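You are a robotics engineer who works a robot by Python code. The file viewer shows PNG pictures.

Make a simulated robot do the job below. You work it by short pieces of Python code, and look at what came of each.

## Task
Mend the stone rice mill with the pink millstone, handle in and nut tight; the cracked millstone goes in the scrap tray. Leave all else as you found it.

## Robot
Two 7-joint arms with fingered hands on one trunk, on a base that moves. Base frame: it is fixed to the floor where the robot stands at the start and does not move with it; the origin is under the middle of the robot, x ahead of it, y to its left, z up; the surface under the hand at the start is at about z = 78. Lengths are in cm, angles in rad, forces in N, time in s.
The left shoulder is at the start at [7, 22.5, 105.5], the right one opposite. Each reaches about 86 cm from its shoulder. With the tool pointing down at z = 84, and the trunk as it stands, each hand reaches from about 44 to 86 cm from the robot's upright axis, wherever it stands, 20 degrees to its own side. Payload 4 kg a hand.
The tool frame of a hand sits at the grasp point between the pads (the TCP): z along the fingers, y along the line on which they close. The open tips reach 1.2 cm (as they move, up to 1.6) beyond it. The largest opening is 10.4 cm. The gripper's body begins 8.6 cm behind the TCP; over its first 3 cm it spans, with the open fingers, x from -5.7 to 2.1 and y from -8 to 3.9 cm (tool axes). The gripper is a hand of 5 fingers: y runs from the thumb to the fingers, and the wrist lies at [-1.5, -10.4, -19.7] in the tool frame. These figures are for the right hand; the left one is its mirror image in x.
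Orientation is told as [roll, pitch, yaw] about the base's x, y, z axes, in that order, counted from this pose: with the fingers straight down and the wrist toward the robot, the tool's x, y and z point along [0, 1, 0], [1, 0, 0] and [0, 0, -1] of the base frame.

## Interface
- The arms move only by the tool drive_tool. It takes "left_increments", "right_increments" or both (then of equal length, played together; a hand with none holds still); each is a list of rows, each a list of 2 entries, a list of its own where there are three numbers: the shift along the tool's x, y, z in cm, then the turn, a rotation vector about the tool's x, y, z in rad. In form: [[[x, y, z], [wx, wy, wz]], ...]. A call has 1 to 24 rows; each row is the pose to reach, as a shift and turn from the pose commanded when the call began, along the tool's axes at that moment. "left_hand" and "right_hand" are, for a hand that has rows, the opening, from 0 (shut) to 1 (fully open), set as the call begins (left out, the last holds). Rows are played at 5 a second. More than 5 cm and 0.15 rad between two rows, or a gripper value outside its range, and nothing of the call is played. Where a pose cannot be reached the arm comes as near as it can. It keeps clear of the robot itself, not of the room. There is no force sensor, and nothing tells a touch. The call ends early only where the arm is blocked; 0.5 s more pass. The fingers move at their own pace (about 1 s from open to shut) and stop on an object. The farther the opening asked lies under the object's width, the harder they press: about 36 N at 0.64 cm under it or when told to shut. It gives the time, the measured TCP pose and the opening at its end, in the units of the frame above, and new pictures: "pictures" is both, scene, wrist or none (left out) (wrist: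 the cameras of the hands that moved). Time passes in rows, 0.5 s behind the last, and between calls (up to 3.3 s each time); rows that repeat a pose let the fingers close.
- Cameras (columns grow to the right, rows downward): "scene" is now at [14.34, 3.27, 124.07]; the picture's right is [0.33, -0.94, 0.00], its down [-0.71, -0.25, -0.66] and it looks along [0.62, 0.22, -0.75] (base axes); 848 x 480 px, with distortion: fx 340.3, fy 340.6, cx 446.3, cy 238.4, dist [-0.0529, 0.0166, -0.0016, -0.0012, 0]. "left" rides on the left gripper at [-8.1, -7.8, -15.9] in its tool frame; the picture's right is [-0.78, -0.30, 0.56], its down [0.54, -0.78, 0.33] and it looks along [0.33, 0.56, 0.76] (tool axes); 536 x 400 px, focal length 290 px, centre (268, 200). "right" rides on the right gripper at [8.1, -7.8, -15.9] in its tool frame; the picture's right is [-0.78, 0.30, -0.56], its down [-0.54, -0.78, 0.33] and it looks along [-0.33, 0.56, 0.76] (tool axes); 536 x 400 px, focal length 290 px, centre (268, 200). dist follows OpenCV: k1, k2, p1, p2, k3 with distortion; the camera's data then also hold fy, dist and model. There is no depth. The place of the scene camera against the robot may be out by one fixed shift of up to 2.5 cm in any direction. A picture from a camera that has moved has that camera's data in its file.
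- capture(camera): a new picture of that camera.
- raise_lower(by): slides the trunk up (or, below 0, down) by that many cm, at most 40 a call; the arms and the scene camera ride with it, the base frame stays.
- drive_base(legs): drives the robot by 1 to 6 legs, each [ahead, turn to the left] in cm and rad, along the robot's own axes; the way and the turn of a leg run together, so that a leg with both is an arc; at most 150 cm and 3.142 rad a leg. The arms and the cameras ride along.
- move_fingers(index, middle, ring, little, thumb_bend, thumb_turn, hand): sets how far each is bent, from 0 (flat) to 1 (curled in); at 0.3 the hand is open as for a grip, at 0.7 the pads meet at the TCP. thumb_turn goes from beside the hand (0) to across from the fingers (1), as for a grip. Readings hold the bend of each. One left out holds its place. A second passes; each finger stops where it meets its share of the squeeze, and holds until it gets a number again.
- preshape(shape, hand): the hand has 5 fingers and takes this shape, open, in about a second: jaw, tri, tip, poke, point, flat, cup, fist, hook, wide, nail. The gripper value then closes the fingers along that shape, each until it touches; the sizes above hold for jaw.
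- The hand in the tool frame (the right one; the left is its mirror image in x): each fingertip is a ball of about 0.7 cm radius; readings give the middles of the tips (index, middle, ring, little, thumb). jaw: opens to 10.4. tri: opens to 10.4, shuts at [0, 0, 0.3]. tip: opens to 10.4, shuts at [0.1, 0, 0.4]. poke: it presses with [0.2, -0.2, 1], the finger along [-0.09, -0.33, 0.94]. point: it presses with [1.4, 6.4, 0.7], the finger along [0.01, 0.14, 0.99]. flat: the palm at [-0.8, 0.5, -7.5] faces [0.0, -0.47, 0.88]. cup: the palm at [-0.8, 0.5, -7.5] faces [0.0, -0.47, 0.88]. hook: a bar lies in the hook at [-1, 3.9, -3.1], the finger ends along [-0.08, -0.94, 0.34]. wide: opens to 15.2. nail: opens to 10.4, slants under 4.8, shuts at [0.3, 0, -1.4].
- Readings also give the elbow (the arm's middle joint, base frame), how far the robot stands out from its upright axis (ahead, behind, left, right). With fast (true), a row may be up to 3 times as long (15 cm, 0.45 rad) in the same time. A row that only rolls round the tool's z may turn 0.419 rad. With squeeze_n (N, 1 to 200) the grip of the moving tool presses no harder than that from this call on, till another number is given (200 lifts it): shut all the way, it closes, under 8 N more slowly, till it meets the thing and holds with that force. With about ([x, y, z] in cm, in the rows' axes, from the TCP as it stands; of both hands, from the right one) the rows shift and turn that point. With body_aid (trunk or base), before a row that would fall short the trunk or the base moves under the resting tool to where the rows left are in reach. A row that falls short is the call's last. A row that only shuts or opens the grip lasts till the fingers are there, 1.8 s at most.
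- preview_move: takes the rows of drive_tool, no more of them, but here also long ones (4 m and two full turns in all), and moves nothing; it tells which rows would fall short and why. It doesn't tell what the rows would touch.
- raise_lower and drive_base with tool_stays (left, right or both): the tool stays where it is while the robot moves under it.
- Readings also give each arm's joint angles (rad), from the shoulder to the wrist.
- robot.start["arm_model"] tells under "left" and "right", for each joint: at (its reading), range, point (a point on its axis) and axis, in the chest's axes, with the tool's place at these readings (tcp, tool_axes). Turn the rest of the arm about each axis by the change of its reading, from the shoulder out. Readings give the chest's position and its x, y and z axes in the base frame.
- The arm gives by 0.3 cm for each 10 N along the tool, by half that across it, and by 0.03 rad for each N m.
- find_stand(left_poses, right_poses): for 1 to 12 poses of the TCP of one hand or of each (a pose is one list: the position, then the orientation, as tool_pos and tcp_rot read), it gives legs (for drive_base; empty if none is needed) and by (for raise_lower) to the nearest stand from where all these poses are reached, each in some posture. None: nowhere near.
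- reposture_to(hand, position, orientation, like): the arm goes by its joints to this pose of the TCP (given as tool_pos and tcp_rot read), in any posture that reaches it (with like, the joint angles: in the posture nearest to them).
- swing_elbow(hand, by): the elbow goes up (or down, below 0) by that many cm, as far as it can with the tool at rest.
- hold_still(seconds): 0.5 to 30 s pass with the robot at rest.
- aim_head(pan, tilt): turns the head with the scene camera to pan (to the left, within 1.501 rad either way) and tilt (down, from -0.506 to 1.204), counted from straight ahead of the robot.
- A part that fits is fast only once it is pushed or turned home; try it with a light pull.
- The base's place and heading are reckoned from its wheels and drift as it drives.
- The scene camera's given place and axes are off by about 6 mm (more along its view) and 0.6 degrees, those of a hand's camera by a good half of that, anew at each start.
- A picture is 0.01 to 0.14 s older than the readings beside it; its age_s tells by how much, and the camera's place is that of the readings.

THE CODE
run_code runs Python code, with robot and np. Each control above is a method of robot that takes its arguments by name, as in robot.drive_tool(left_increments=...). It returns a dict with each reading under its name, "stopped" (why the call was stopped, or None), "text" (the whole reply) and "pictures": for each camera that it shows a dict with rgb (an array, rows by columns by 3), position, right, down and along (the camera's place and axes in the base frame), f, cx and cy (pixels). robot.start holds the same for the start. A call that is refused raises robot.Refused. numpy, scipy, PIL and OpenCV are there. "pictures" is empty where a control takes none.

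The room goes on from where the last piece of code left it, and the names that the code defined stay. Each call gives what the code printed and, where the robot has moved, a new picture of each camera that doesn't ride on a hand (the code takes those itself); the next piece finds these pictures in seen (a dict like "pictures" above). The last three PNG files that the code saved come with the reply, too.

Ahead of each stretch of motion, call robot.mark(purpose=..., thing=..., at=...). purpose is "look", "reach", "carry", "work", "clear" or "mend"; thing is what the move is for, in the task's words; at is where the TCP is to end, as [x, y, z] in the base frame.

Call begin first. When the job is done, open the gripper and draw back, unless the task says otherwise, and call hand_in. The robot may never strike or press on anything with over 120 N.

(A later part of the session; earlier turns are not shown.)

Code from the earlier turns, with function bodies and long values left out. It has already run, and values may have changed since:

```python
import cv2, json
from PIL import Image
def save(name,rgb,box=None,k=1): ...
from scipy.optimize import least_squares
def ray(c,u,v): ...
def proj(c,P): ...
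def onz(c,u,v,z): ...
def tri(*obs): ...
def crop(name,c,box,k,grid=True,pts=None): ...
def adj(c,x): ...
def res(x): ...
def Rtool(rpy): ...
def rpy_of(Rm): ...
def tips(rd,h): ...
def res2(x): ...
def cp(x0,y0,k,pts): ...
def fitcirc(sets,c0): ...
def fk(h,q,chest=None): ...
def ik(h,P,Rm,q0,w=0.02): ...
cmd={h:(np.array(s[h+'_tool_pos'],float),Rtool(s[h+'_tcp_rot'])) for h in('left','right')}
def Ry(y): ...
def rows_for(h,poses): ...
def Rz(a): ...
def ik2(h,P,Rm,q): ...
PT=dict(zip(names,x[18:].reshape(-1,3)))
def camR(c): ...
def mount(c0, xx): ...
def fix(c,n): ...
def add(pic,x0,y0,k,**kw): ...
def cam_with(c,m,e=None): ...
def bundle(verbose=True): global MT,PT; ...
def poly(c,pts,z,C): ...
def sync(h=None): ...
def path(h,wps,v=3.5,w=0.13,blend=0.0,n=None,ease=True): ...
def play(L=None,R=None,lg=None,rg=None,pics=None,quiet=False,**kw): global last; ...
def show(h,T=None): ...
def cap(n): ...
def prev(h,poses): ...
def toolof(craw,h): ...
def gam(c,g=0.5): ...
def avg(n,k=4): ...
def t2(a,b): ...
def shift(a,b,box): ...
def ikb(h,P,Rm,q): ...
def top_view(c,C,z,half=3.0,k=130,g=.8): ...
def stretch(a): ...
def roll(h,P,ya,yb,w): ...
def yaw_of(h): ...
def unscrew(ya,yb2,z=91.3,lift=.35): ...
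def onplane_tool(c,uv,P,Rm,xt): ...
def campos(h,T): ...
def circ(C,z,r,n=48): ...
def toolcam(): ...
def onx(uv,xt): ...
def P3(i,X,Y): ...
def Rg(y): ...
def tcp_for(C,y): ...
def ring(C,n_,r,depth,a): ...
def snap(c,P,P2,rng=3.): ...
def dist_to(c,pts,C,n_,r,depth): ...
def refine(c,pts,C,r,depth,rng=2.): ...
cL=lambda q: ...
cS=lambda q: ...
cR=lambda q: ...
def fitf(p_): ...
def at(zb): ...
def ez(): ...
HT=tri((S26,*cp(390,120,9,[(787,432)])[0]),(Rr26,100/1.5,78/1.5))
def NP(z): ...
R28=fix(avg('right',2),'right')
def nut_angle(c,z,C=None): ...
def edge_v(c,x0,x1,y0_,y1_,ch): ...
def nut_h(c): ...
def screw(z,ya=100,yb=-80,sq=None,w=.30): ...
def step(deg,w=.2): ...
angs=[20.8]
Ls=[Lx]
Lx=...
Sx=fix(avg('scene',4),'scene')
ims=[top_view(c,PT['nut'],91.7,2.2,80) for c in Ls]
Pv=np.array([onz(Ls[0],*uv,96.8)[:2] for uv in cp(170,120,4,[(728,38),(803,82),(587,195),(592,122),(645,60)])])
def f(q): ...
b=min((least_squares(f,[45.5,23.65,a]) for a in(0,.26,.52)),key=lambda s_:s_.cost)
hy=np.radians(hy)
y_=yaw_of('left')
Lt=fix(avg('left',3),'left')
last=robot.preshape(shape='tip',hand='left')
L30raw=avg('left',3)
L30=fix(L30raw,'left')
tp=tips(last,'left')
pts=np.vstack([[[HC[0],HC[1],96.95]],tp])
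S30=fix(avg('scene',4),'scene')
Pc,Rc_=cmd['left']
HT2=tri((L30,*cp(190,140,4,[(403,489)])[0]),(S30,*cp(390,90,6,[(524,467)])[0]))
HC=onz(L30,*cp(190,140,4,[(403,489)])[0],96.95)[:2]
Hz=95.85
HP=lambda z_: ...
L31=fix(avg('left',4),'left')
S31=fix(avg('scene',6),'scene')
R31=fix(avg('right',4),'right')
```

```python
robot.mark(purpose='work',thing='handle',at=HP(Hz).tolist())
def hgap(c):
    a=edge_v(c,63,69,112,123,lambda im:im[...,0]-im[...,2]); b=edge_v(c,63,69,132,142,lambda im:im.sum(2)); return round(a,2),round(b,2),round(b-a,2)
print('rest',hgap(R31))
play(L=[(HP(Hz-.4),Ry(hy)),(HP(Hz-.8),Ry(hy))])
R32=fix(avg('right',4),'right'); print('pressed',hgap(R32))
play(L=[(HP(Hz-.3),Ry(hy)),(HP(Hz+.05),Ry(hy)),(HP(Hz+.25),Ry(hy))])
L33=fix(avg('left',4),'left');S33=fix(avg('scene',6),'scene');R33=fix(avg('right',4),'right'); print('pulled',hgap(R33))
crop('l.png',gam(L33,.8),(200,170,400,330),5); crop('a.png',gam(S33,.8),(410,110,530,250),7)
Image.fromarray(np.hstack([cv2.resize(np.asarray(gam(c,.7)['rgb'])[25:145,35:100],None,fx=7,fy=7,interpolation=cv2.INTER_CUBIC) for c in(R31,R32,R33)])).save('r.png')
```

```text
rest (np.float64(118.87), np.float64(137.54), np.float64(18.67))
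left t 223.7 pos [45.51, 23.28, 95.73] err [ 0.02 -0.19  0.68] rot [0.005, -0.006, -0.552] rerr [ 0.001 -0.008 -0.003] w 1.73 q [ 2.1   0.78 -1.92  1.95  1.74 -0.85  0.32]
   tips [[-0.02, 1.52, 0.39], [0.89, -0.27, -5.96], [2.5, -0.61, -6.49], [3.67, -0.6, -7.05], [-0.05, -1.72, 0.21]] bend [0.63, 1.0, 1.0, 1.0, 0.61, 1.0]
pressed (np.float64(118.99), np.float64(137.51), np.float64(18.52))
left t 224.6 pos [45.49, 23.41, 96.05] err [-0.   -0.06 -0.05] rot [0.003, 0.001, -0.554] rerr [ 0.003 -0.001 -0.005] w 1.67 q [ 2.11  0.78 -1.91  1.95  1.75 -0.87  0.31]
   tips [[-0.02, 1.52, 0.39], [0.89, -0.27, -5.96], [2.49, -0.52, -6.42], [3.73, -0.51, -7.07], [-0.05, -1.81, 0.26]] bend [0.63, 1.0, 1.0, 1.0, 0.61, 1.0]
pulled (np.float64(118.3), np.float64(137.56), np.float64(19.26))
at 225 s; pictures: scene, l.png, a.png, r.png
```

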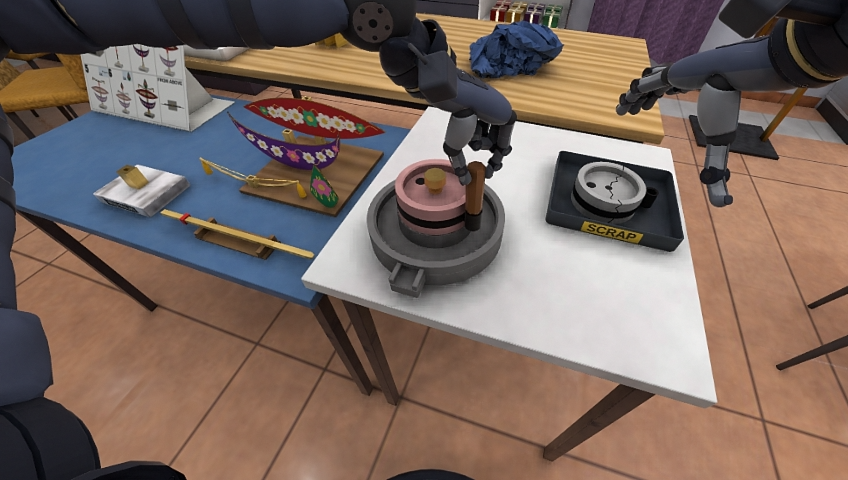

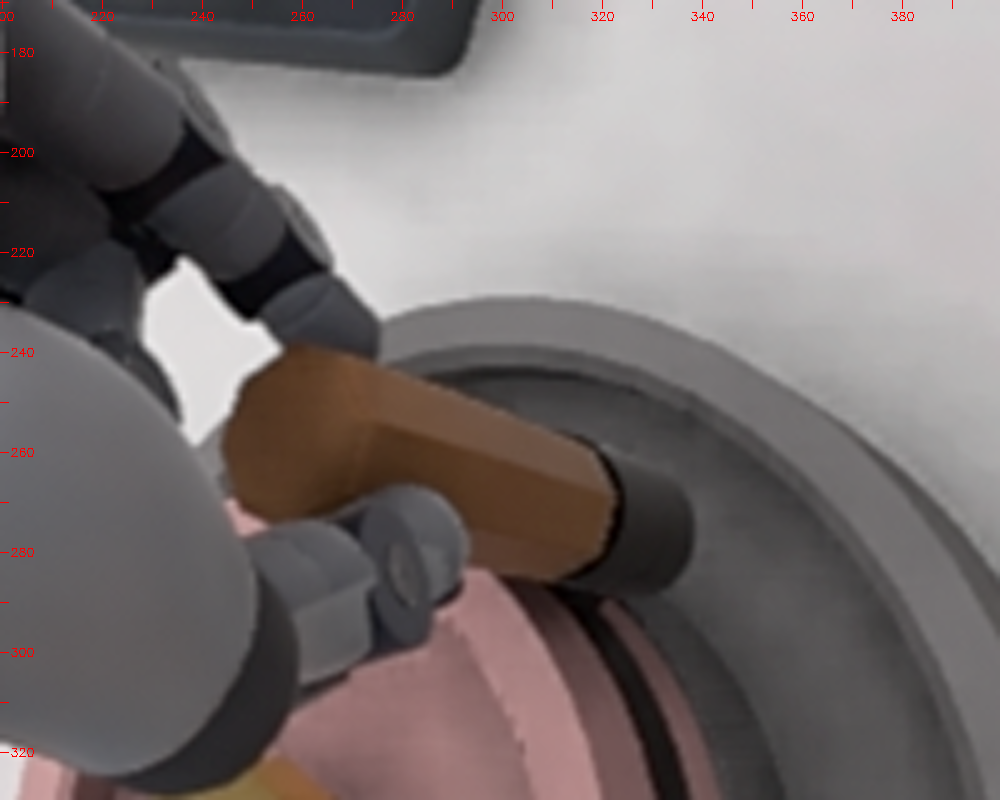

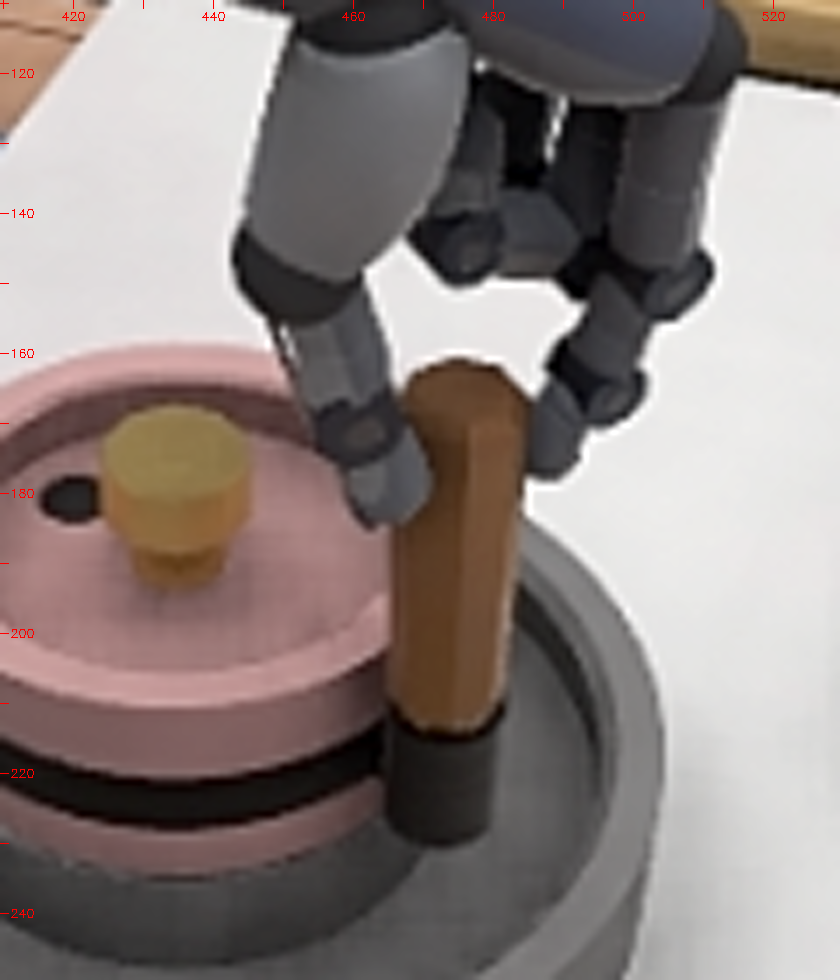

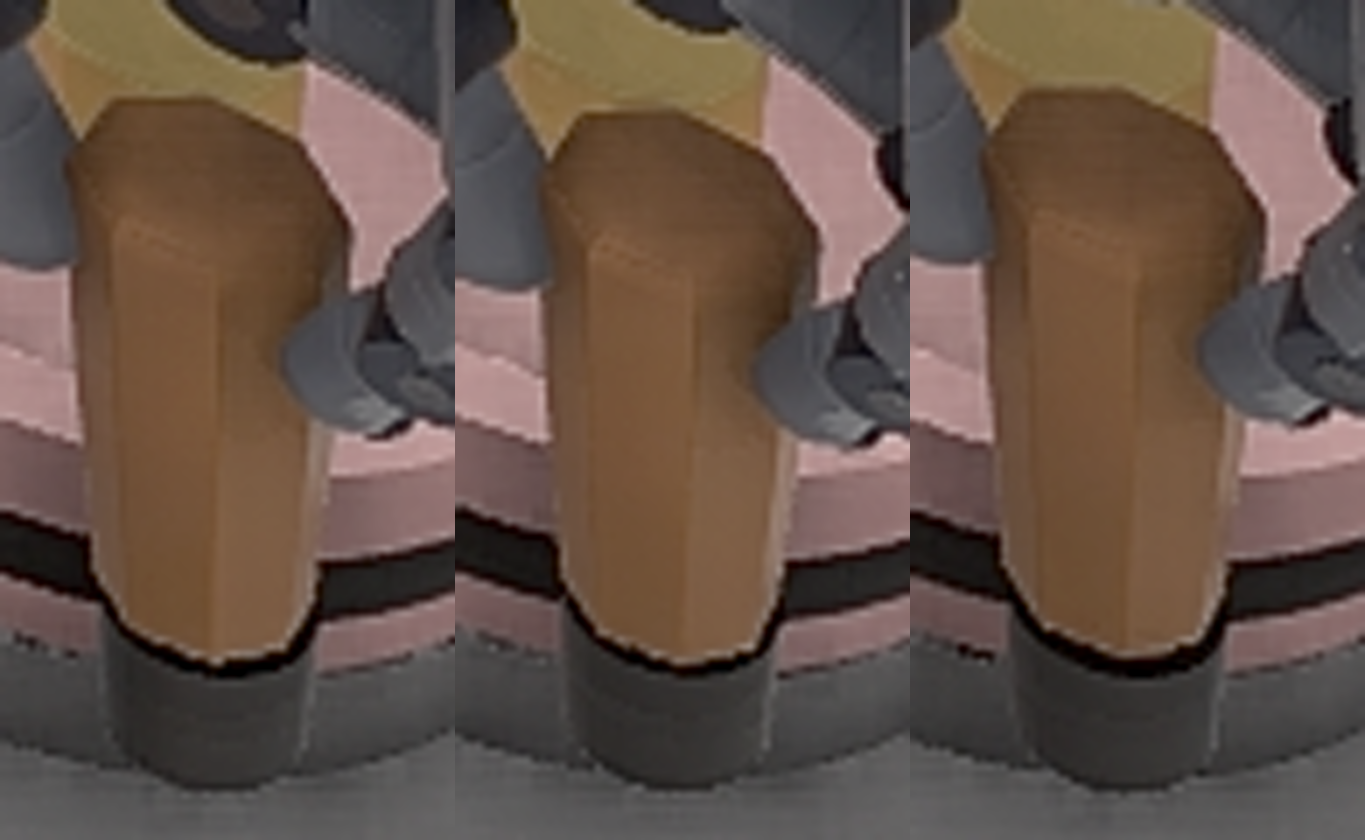

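```python
robot.mark(purpose='work',thing='handle',at=HP(Hz+3.3).tolist())
play(L=[(HP(Hz+d),Ry(hy)) for d in(.9,1.8,2.7,3.3)])
L34=fix(avg('left',4),'left');S34=fix(avg('scene',6),'scene');R34=fix(avg('right',4),'right')
crop('l.png',gam(L34,.6),(240,210,380,320),7); crop('a.png',gam(S34,.6),(440,130,510,240),9); crop('r.png',gam(R34,.6),(25,0,115,145),7)
```

```text
left t 225.9 pos [45.59, 23.41, 99.06] err [ 0.1  -0.06 -0.09] rot [0.003, 0.001, -0.554] rerr [ 0.003 -0.001 -0.005] w 1.67 q [ 2.14  0.77 -1.85  1.91  1.82 -0.94  0.28]
   tips [[-0.02, 1.52, 0.39], [0.89, -0.27, -5.96], [2.49, -0.52, -6.42], [3.73, -0.51, -7.07], [-0.05, -1.81, 0.26]] bend [0.63, 1.0, 1.0, 1.0, 0.61, 1.0]
at 226 s; pictures: scene, l.png, a.png, r.png
```

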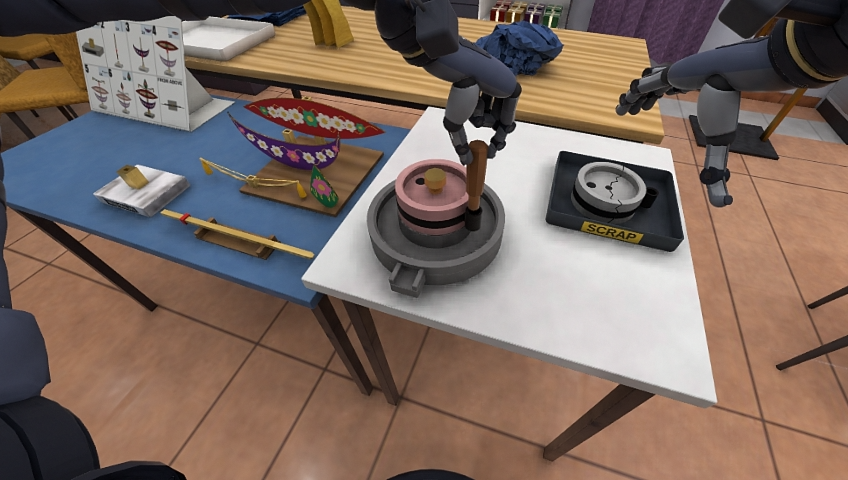

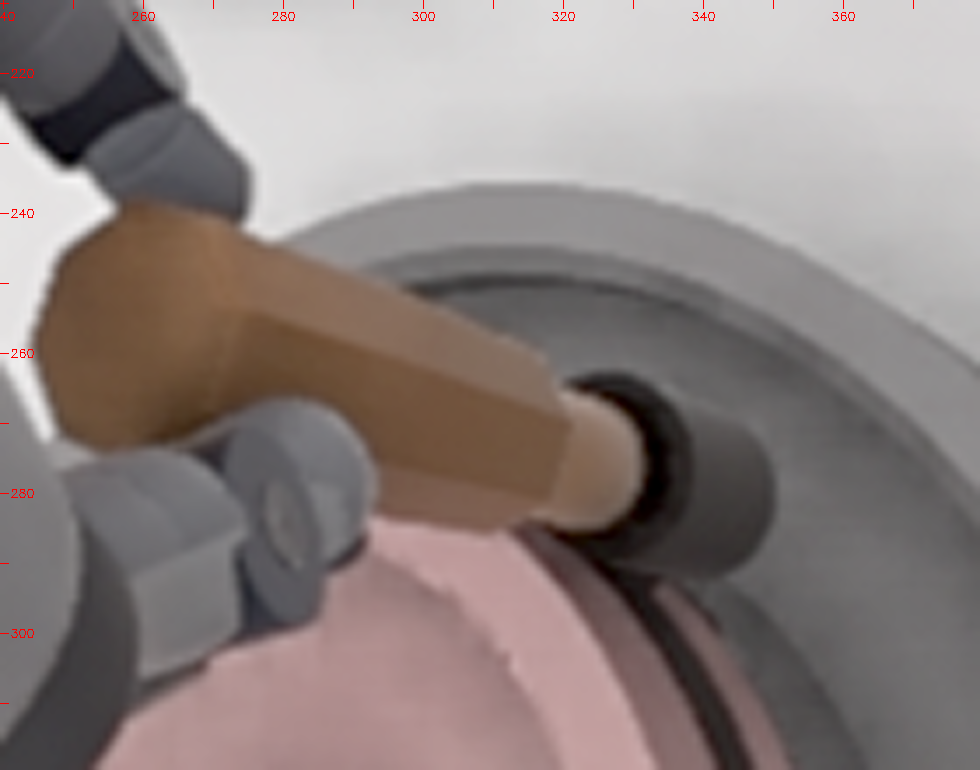

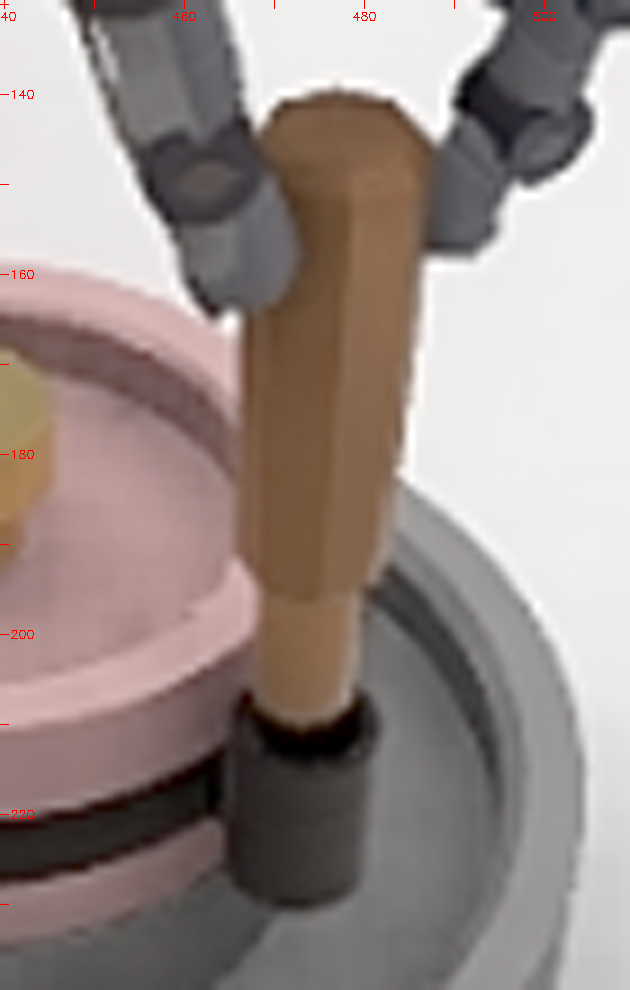

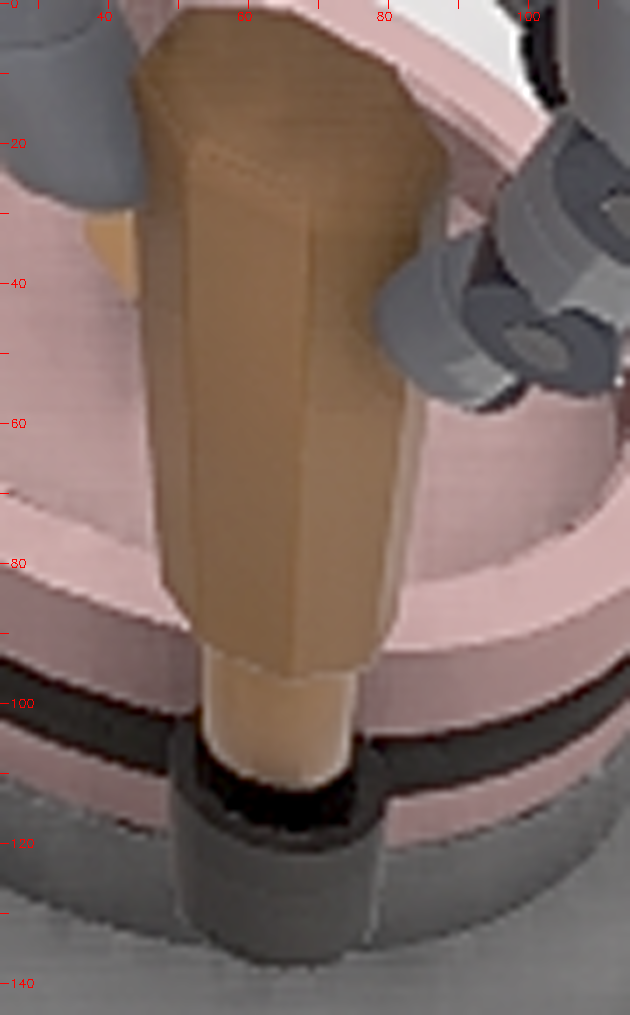

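```python
robot.mark(purpose='work',thing='handle',at=HP(Hz).tolist())
play(L=[(HP(Hz+d),Ry(hy)) for d in(2.7,2.0,1.3,.6,0,-.5,-.95)])
R35=fix(avg('right',4),'right'); print('pressed',hgap(R35))
play(L=[(HP(Hz-.4),Ry(hy)),(HP(Hz),Ry(hy)),(HP(Hz+.22),Ry(hy))])
L36=fix(avg('left',4),'left');S36=fix(avg('scene',6),'scene');R36=fix(avg('right',4),'right'); print('pulled',hgap(R36))
crop('l.png',gam(L36,.8),(200,170,400,330),5); crop('a.png',gam(S36,.8),(410,110,530,250),7)
Image.fromarray(np.hstack([cv2.resize(np.asarray(gam(c,.7)['rgb'])[25:145,35:100],None,fx=7,fy=7,interpolation=cv2.INTER_CUBIC) for c in(R31,R35,R36)])).save('r.png')
```

```text
left t 227.9 pos [45.21, 22.91, 95.18] err [-0.28 -0.56  0.28] rot [-0.004, -0.005, -0.554] rerr [-0.006 -0.002 -0.005] w 1.29 q [ 2.09  0.78 -1.91  1.97  1.72 -0.84  0.34]
   tips [[-0.19, 0.42, 0.1], [0.89, -0.26, -5.81], [2.49, -0.52, -6.42], [3.73, -0.51, -7.07], [-0.4, -0.39, -0.13]] bend [0.72, 1.0, 1.0, 1.0, 0.66, 1.0]
pressed (np.float64(115.93), np.float64(135.46), np.float64(19.53))
left t 229.0 pos [45.32, 22.93, 95.97] err [-0.17 -0.54 -0.1 ] rot [-0.004, 0.001, -0.553] rerr [-0.003  0.003 -0.004] w 0.0 q [ 2.09  0.78 -1.89  1.96  1.74 -0.87  0.33]
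   tips [[-0.06, 0.51, 0.47], [0.88, -0.39, -5.15], [2.54, -0.69, -5.97], [3.62, -0.69, -6.58], [-0.65, -0.04, 0.2]] bend [0.68, 0.96, 0.98, 0.99, 0.7, 1.0]
pulled (np.float64(116.08), np.float64(136.41), np.float64(20.33))
at 229 s; pictures: scene, l.png, a.png, r.png
```

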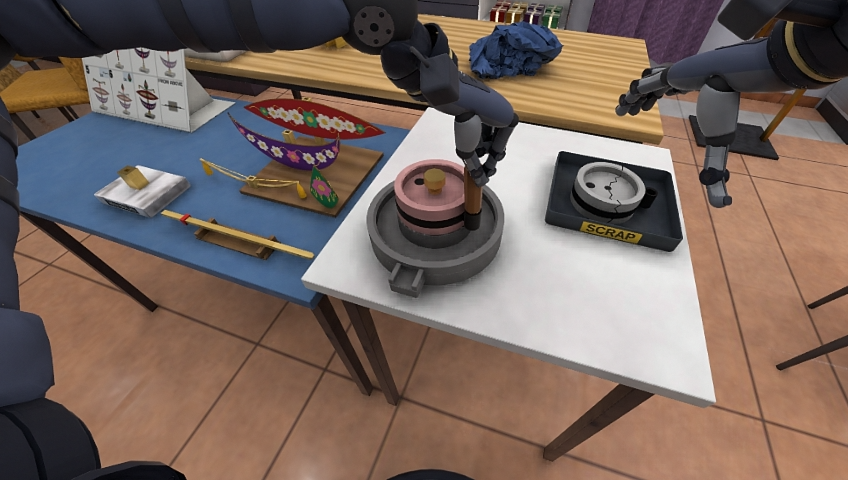

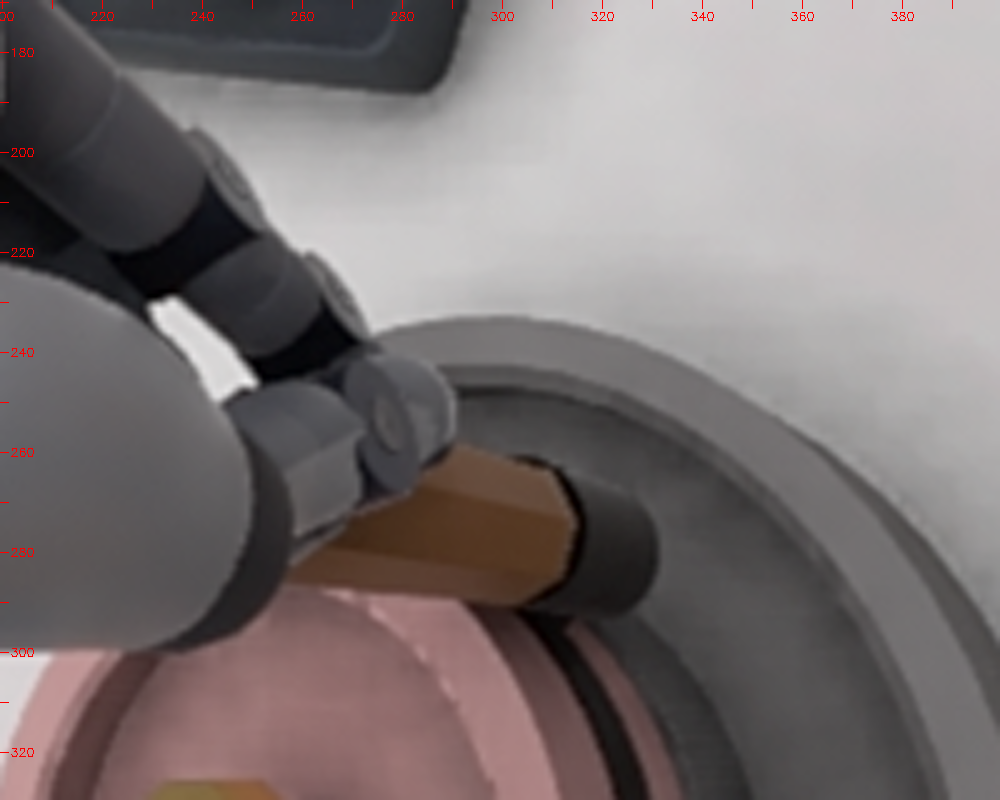

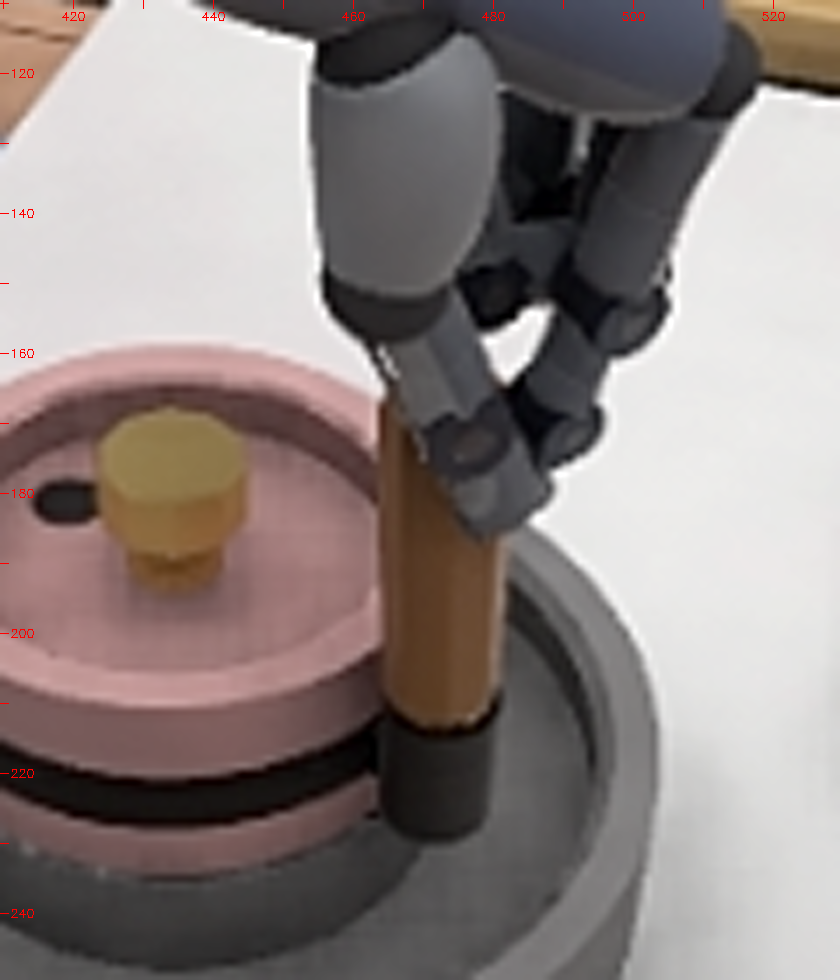

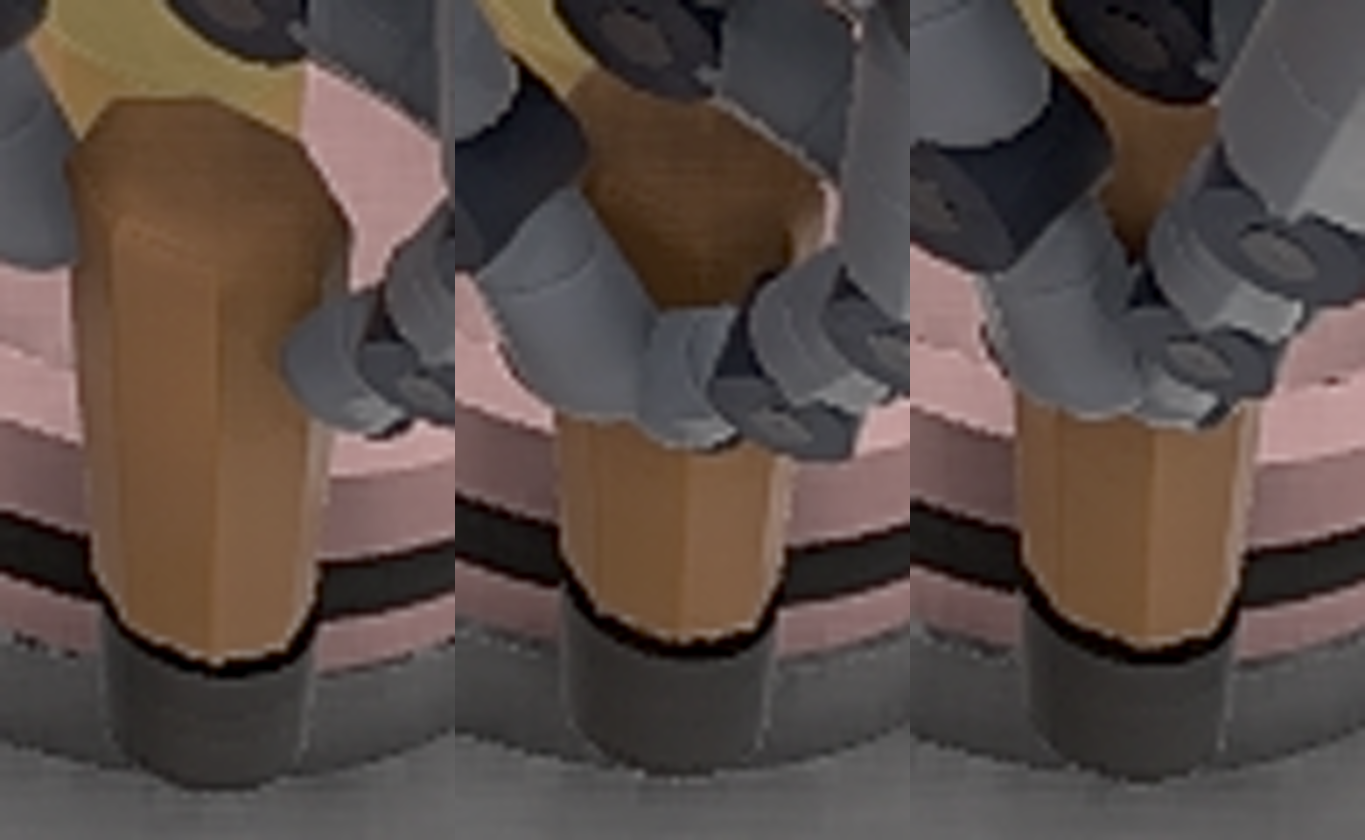

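```python
robot.mark(purpose='mend',thing='handle',at=HP(98.8).tolist())
exl=Ry(hy)[:,0]
play(L=[(HP(Hz+.3)-exl*.9,Ry(hy)),(HP(Hz+1.2)-exl*1.4,Ry(hy)),(HP(Hz+2.6)-exl*1.2,Ry(hy))],quiet=True)
play(L=[(HP(Hz+3.0)-exl*.5,Ry(hy)),(HP(Hz+2.9),Ry(hy))],lg=0.45)
L37=fix(avg('left',4),'left');S37=fix(avg('scene',6),'scene');R37=fix(avg('right',4),'right'); print('free',hgap(R37))
pts=np.vstack([[[HC[0],HC[1],96.95]],tips(last,'left')])
crop('l.png',gam(L37,.8),(200,170,400,330),5,pts=proj(L37,pts)); crop('a.png',gam(S37,.8),(410,110,530,250),7,pts=proj(S37,pts))
Image.fromarray(np.hstack([cv2.resize(np.asarray(gam(c,.7)['rgb'])[25:145,35:100],None,fx=7,fy=7,interpolation=cv2.INTER_CUBIC) for c in(R28,R36,R37)])).save('r.png'); print(hgap(R28))
```

```text
left t 231.0 pos [45.47, 23.41, 98.63] err [-0.02 -0.06 -0.12] rot [-0.003, -0.001, -0.547] rerr [-0.003  0.001  0.002] w 4.12 q [ 2.13  0.77 -1.86  1.92  1.81 -0.92  0.29]
   tips [[-0.06, 2.98, 0.41], [0.79, -0.43, -5.02], [2.48, -0.74, -5.56], [3.65, -0.93, -6.22], [0.0, -3.04, 0.24]] bend [0.52, 0.95, 0.96, 0.97, 0.57, 1.0]
free (np.float64(118.61), np.float64(136.58), np.float64(17.97))
(np.float64(119.22), np.float64(137.54), np.float64(18.33))
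at 231 s; pictures: scene, l.png, a.png, r.png
```

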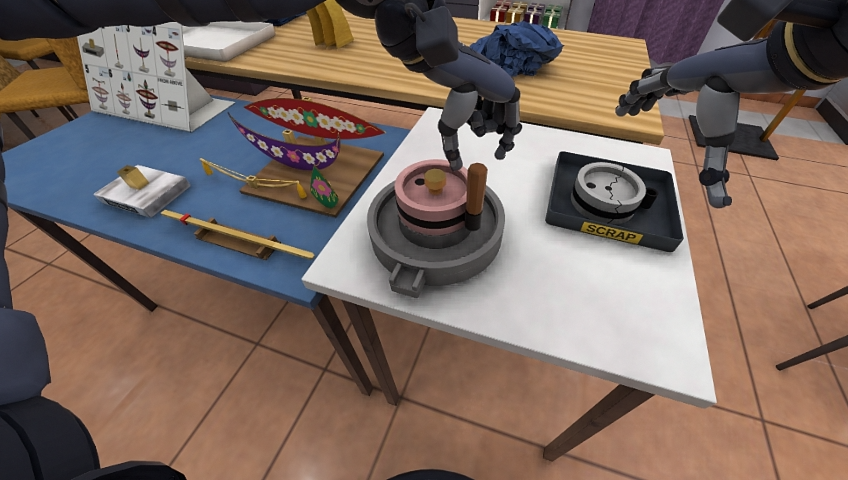

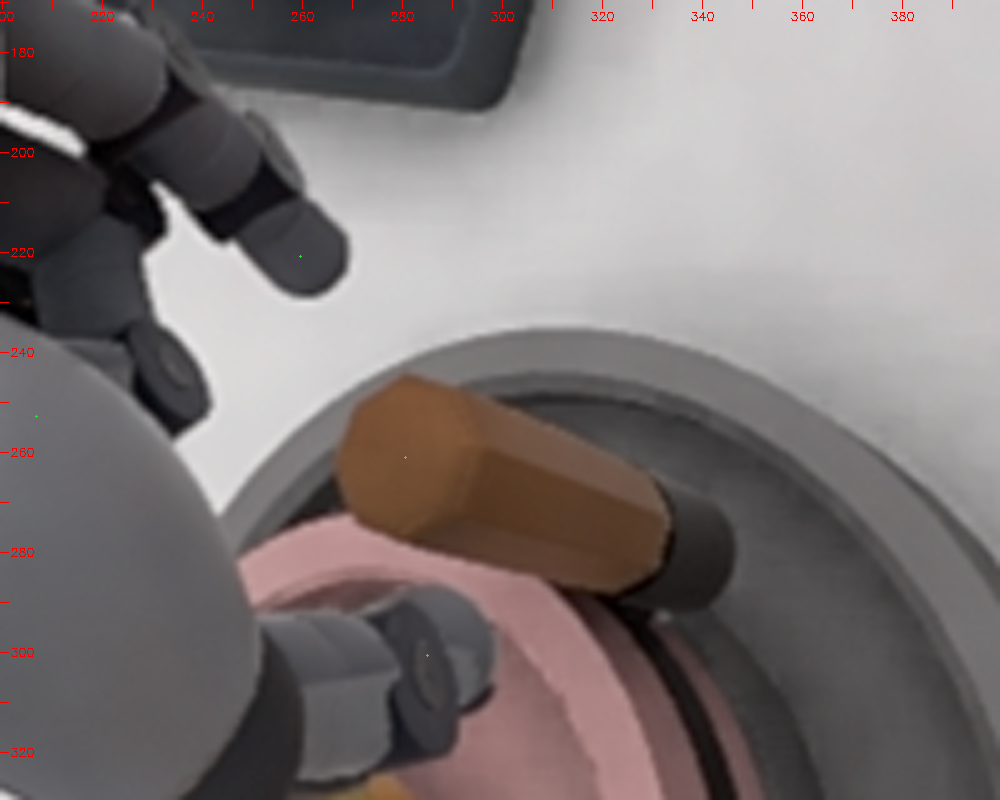

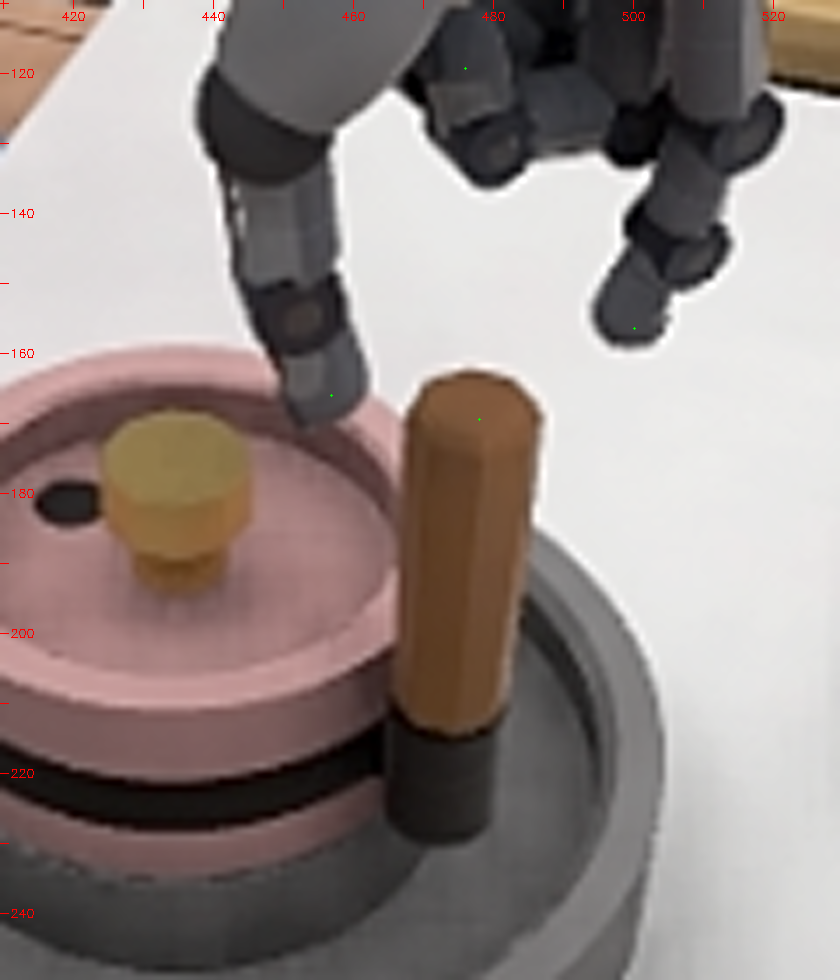

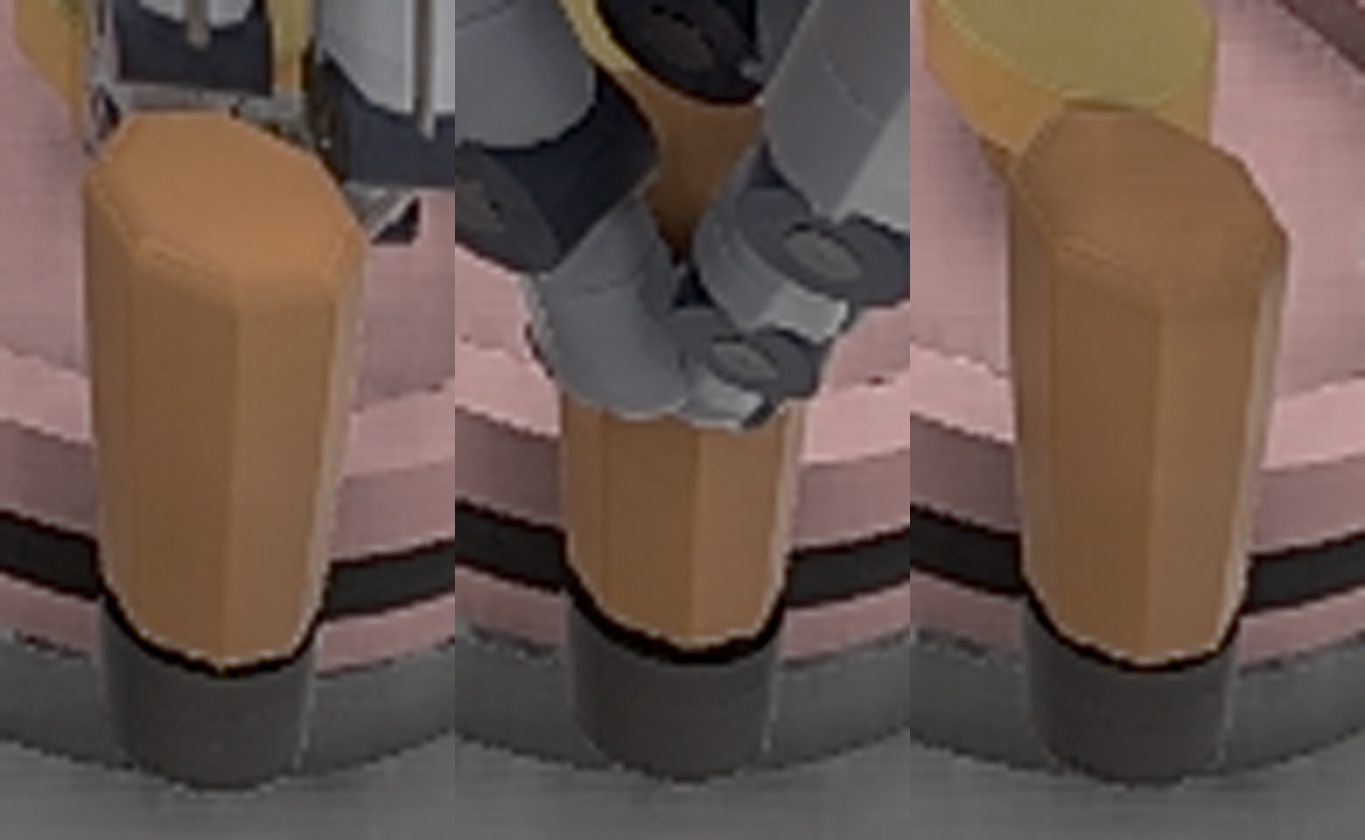

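```python
HC=onz(L37,*cp(200,170,5,[(411,458)])[0],96.95)[:2]; print(HC)
Pv=np.array([onz(L37,*uv,96.8)[:2] for uv in cp(200,170,5,[(407,374),(353,407),(335,468),(357,524),(462,388)])])
b=min((least_squares(f,[45.5,23.5,a]) for a in(0,.26,.52)),key=lambda s_:s_.cost); print(b.x[:2].round(2),'flat normal',np.degrees(b.x[2]+np.pi/8)%45-45,b.cost)
HC=(HC+b.x[:2])/2+exl[:2]*.12+np.array([0,.05]); print(HC)
Hz=95.6
robot.mark(purpose='work',thing='handle',at=HP(Hz).tolist())
play(L=path('left',[(HP(Hz),Ry(hy))],v=1.3),lg=0.45,quiet=True)
play(L=[cmd['left']],lg=0.0,squeeze_n=30)
L38=fix(avg('left',4),'left');R38=fix(avg('right',6),'right'); print('held',hgap(R38))
play(L=[(HP(Hz+.27),Ry(hy))])
R39=fix(avg('right',6),'right'); print('pulled',hgap(R39))
crop('l.png',gam(L38,.8),(200,170,400,330),5,pts=proj(L38,tips(last,'left')))
Image.fromarray(np.hstack([cv2.resize(np.asarray(gam(c,.7)['rgb'])[25:145,35:100],None,fx=7,fy=7,interpolation=cv2.INTER_CUBIC) for c in(R37,R38,R39)])).save('r.png')
```

```text
[45.40288183 23.42169416]
[45.53 23.48] flat normal -29.730030489535437 0.0038481317828662977
[45.52931458 23.60093572]
left t 234.0 pos [45.67, 23.48, 95.62] err [ 0.14 -0.12  0.02] rot [-0.001, -0.003, -0.547] rerr [-0.002 -0.002  0.002] w 1.51 q [ 2.1   0.78 -1.92  1.95  1.74 -0.85  0.32]
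   tips [[-0.09, 1.5, 0.37], [0.81, -0.35, -5.14], [2.47, -0.7, -6.0], [3.61, -0.86, -6.64], [-0.11, -1.66, 0.27]] bend [0.63, 0.96, 0.98, 1.0, 0.62, 1.0]
held (np.float64(117.72), np.float64(136.58), np.float64(18.86))
left t 234.7 pos [45.54, 23.6, 95.88] err [ 0.01 -0.    0.01] rot [0.001, -0.004, -0.548] rerr [-0.001 -0.004  0.001] w 1.48 q [ 2.11  0.78 -1.91  1.95  1.75 -0.86  0.31]
   tips [[-0.09, 1.5, 0.37], [0.82, -0.28, -5.83], [2.57, -0.63, -6.43], [3.62, -0.71, -6.99], [-0.04, -1.72, 0.27]] bend [0.63, 1.0, 1.0, 1.0, 0.62, 1.0]
pulled (np.float64(117.38), np.float64(136.59), np.float64(19.21))
at 235 s; pictures: scene, l.png, r.png
```

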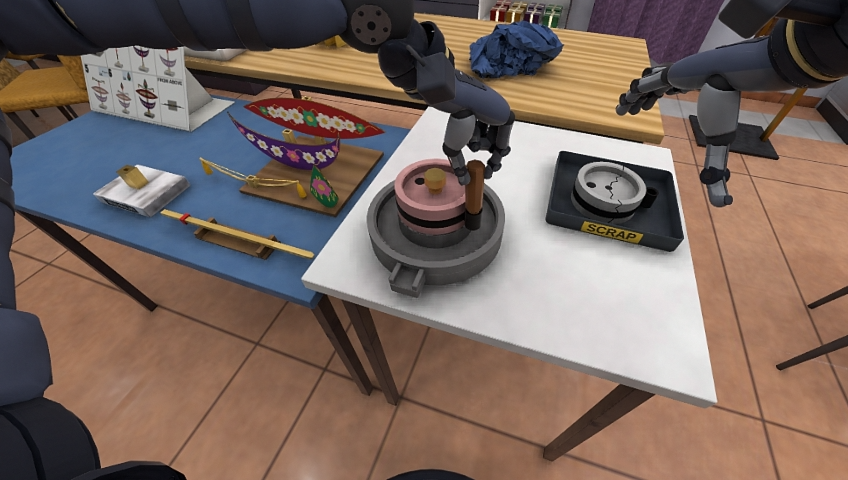

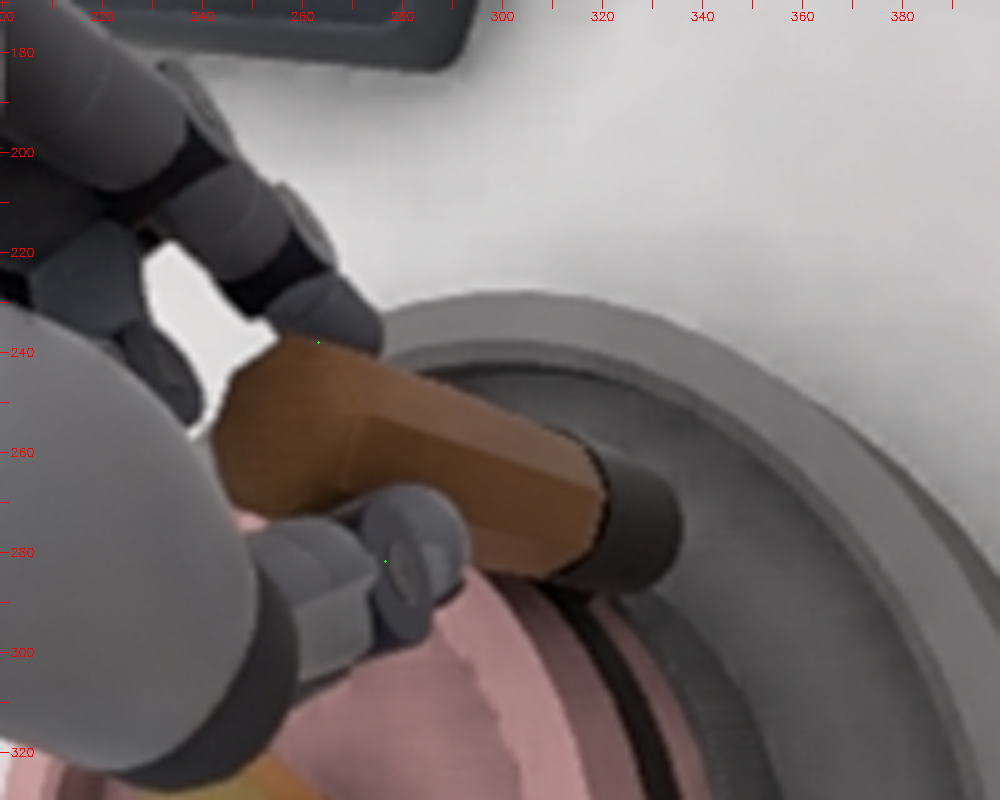

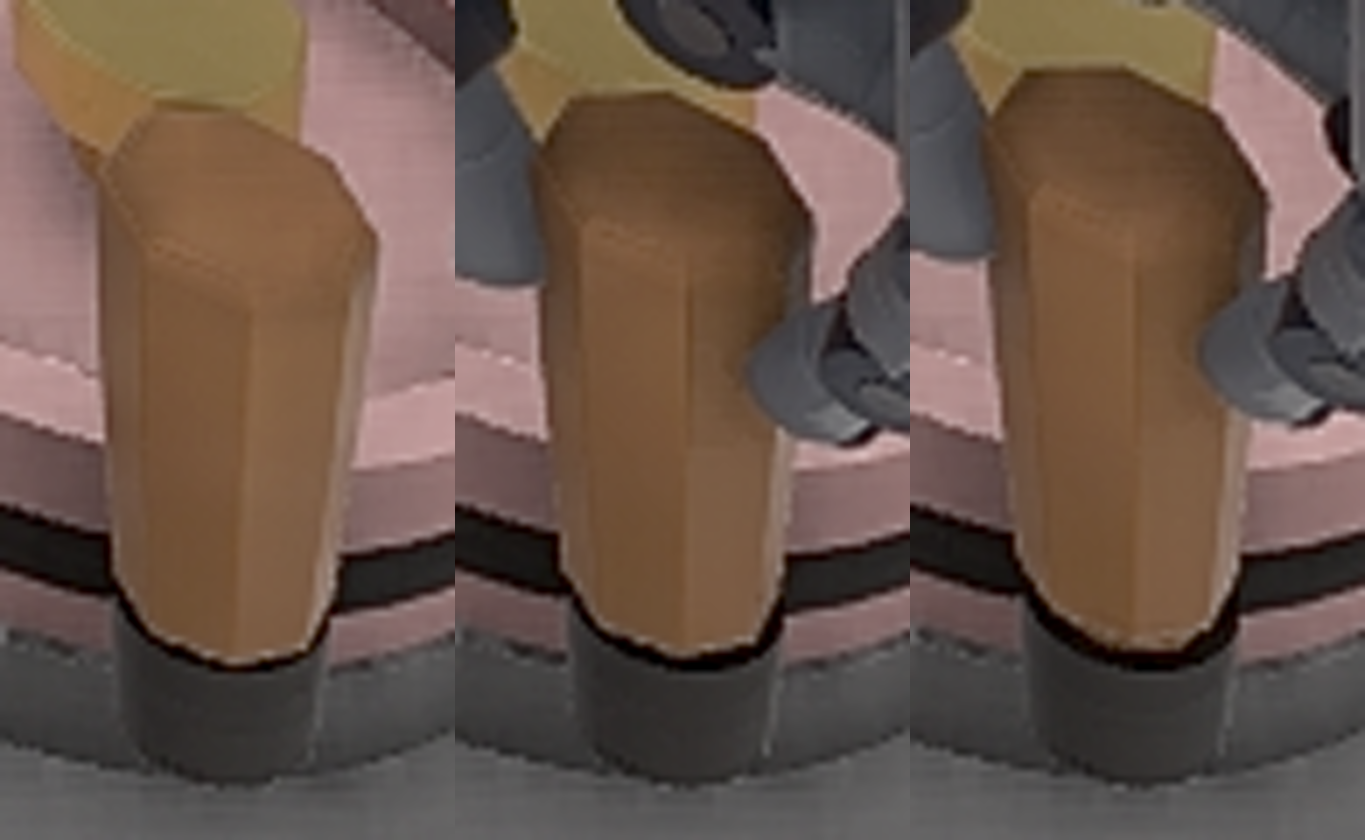

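```python
play(L=[(HP(Hz+d),Ry(hy)) for d in(1.0,1.9,2.8,3.4)])
L40=fix(avg('left',4),'left');S40=fix(avg('scene',6),'scene');R40=fix(avg('right',6),'right')
def wood_axis(c,rows,x0,x1):
    im=np.asarray(c['rgb']).astype(float); w=(im[...,1]-im[...,2])/(im.sum(2)+30); out=[]
    for v in rows:
        a=w[v-1:v+2,x0:x1].mean(0); th=np.percentile(a,85)*.5; m=np.clip((a-th*.4)/(th*1.2),0,1); out.append((x0+(m*np.arange(len(a))).sum()/m.sum(),v,m.sum()))
    return np.array(out)
crop('l.png',gam(L40,.6),(240,210,380,320),7); crop('a.png',gam(S40,.6),(440,130,510,240),9); crop('r.png',gam(R40,.6),(25,0,115,145),7)
```

```text
left t 235.9 pos [45.48, 23.51, 99.02] err [-0.05 -0.09  0.02] rot [0.0, -0.002, -0.55] rerr [-0.001 -0.002 -0.001] w 1.48 q [ 2.14  0.77 -1.86  1.91  1.82 -0.93  0.28]
   tips [[-0.09, 1.5, 0.37], [0.74, -0.18, -5.84], [2.59, -0.4, -6.53], [3.73, -0.44, -7.04], [-0.04, -1.72, 0.27]] bend [0.63, 1.0, 1.0, 1.0, 0.62, 1.0]
at 236 s; pictures: scene, l.png, a.png, r.png
```

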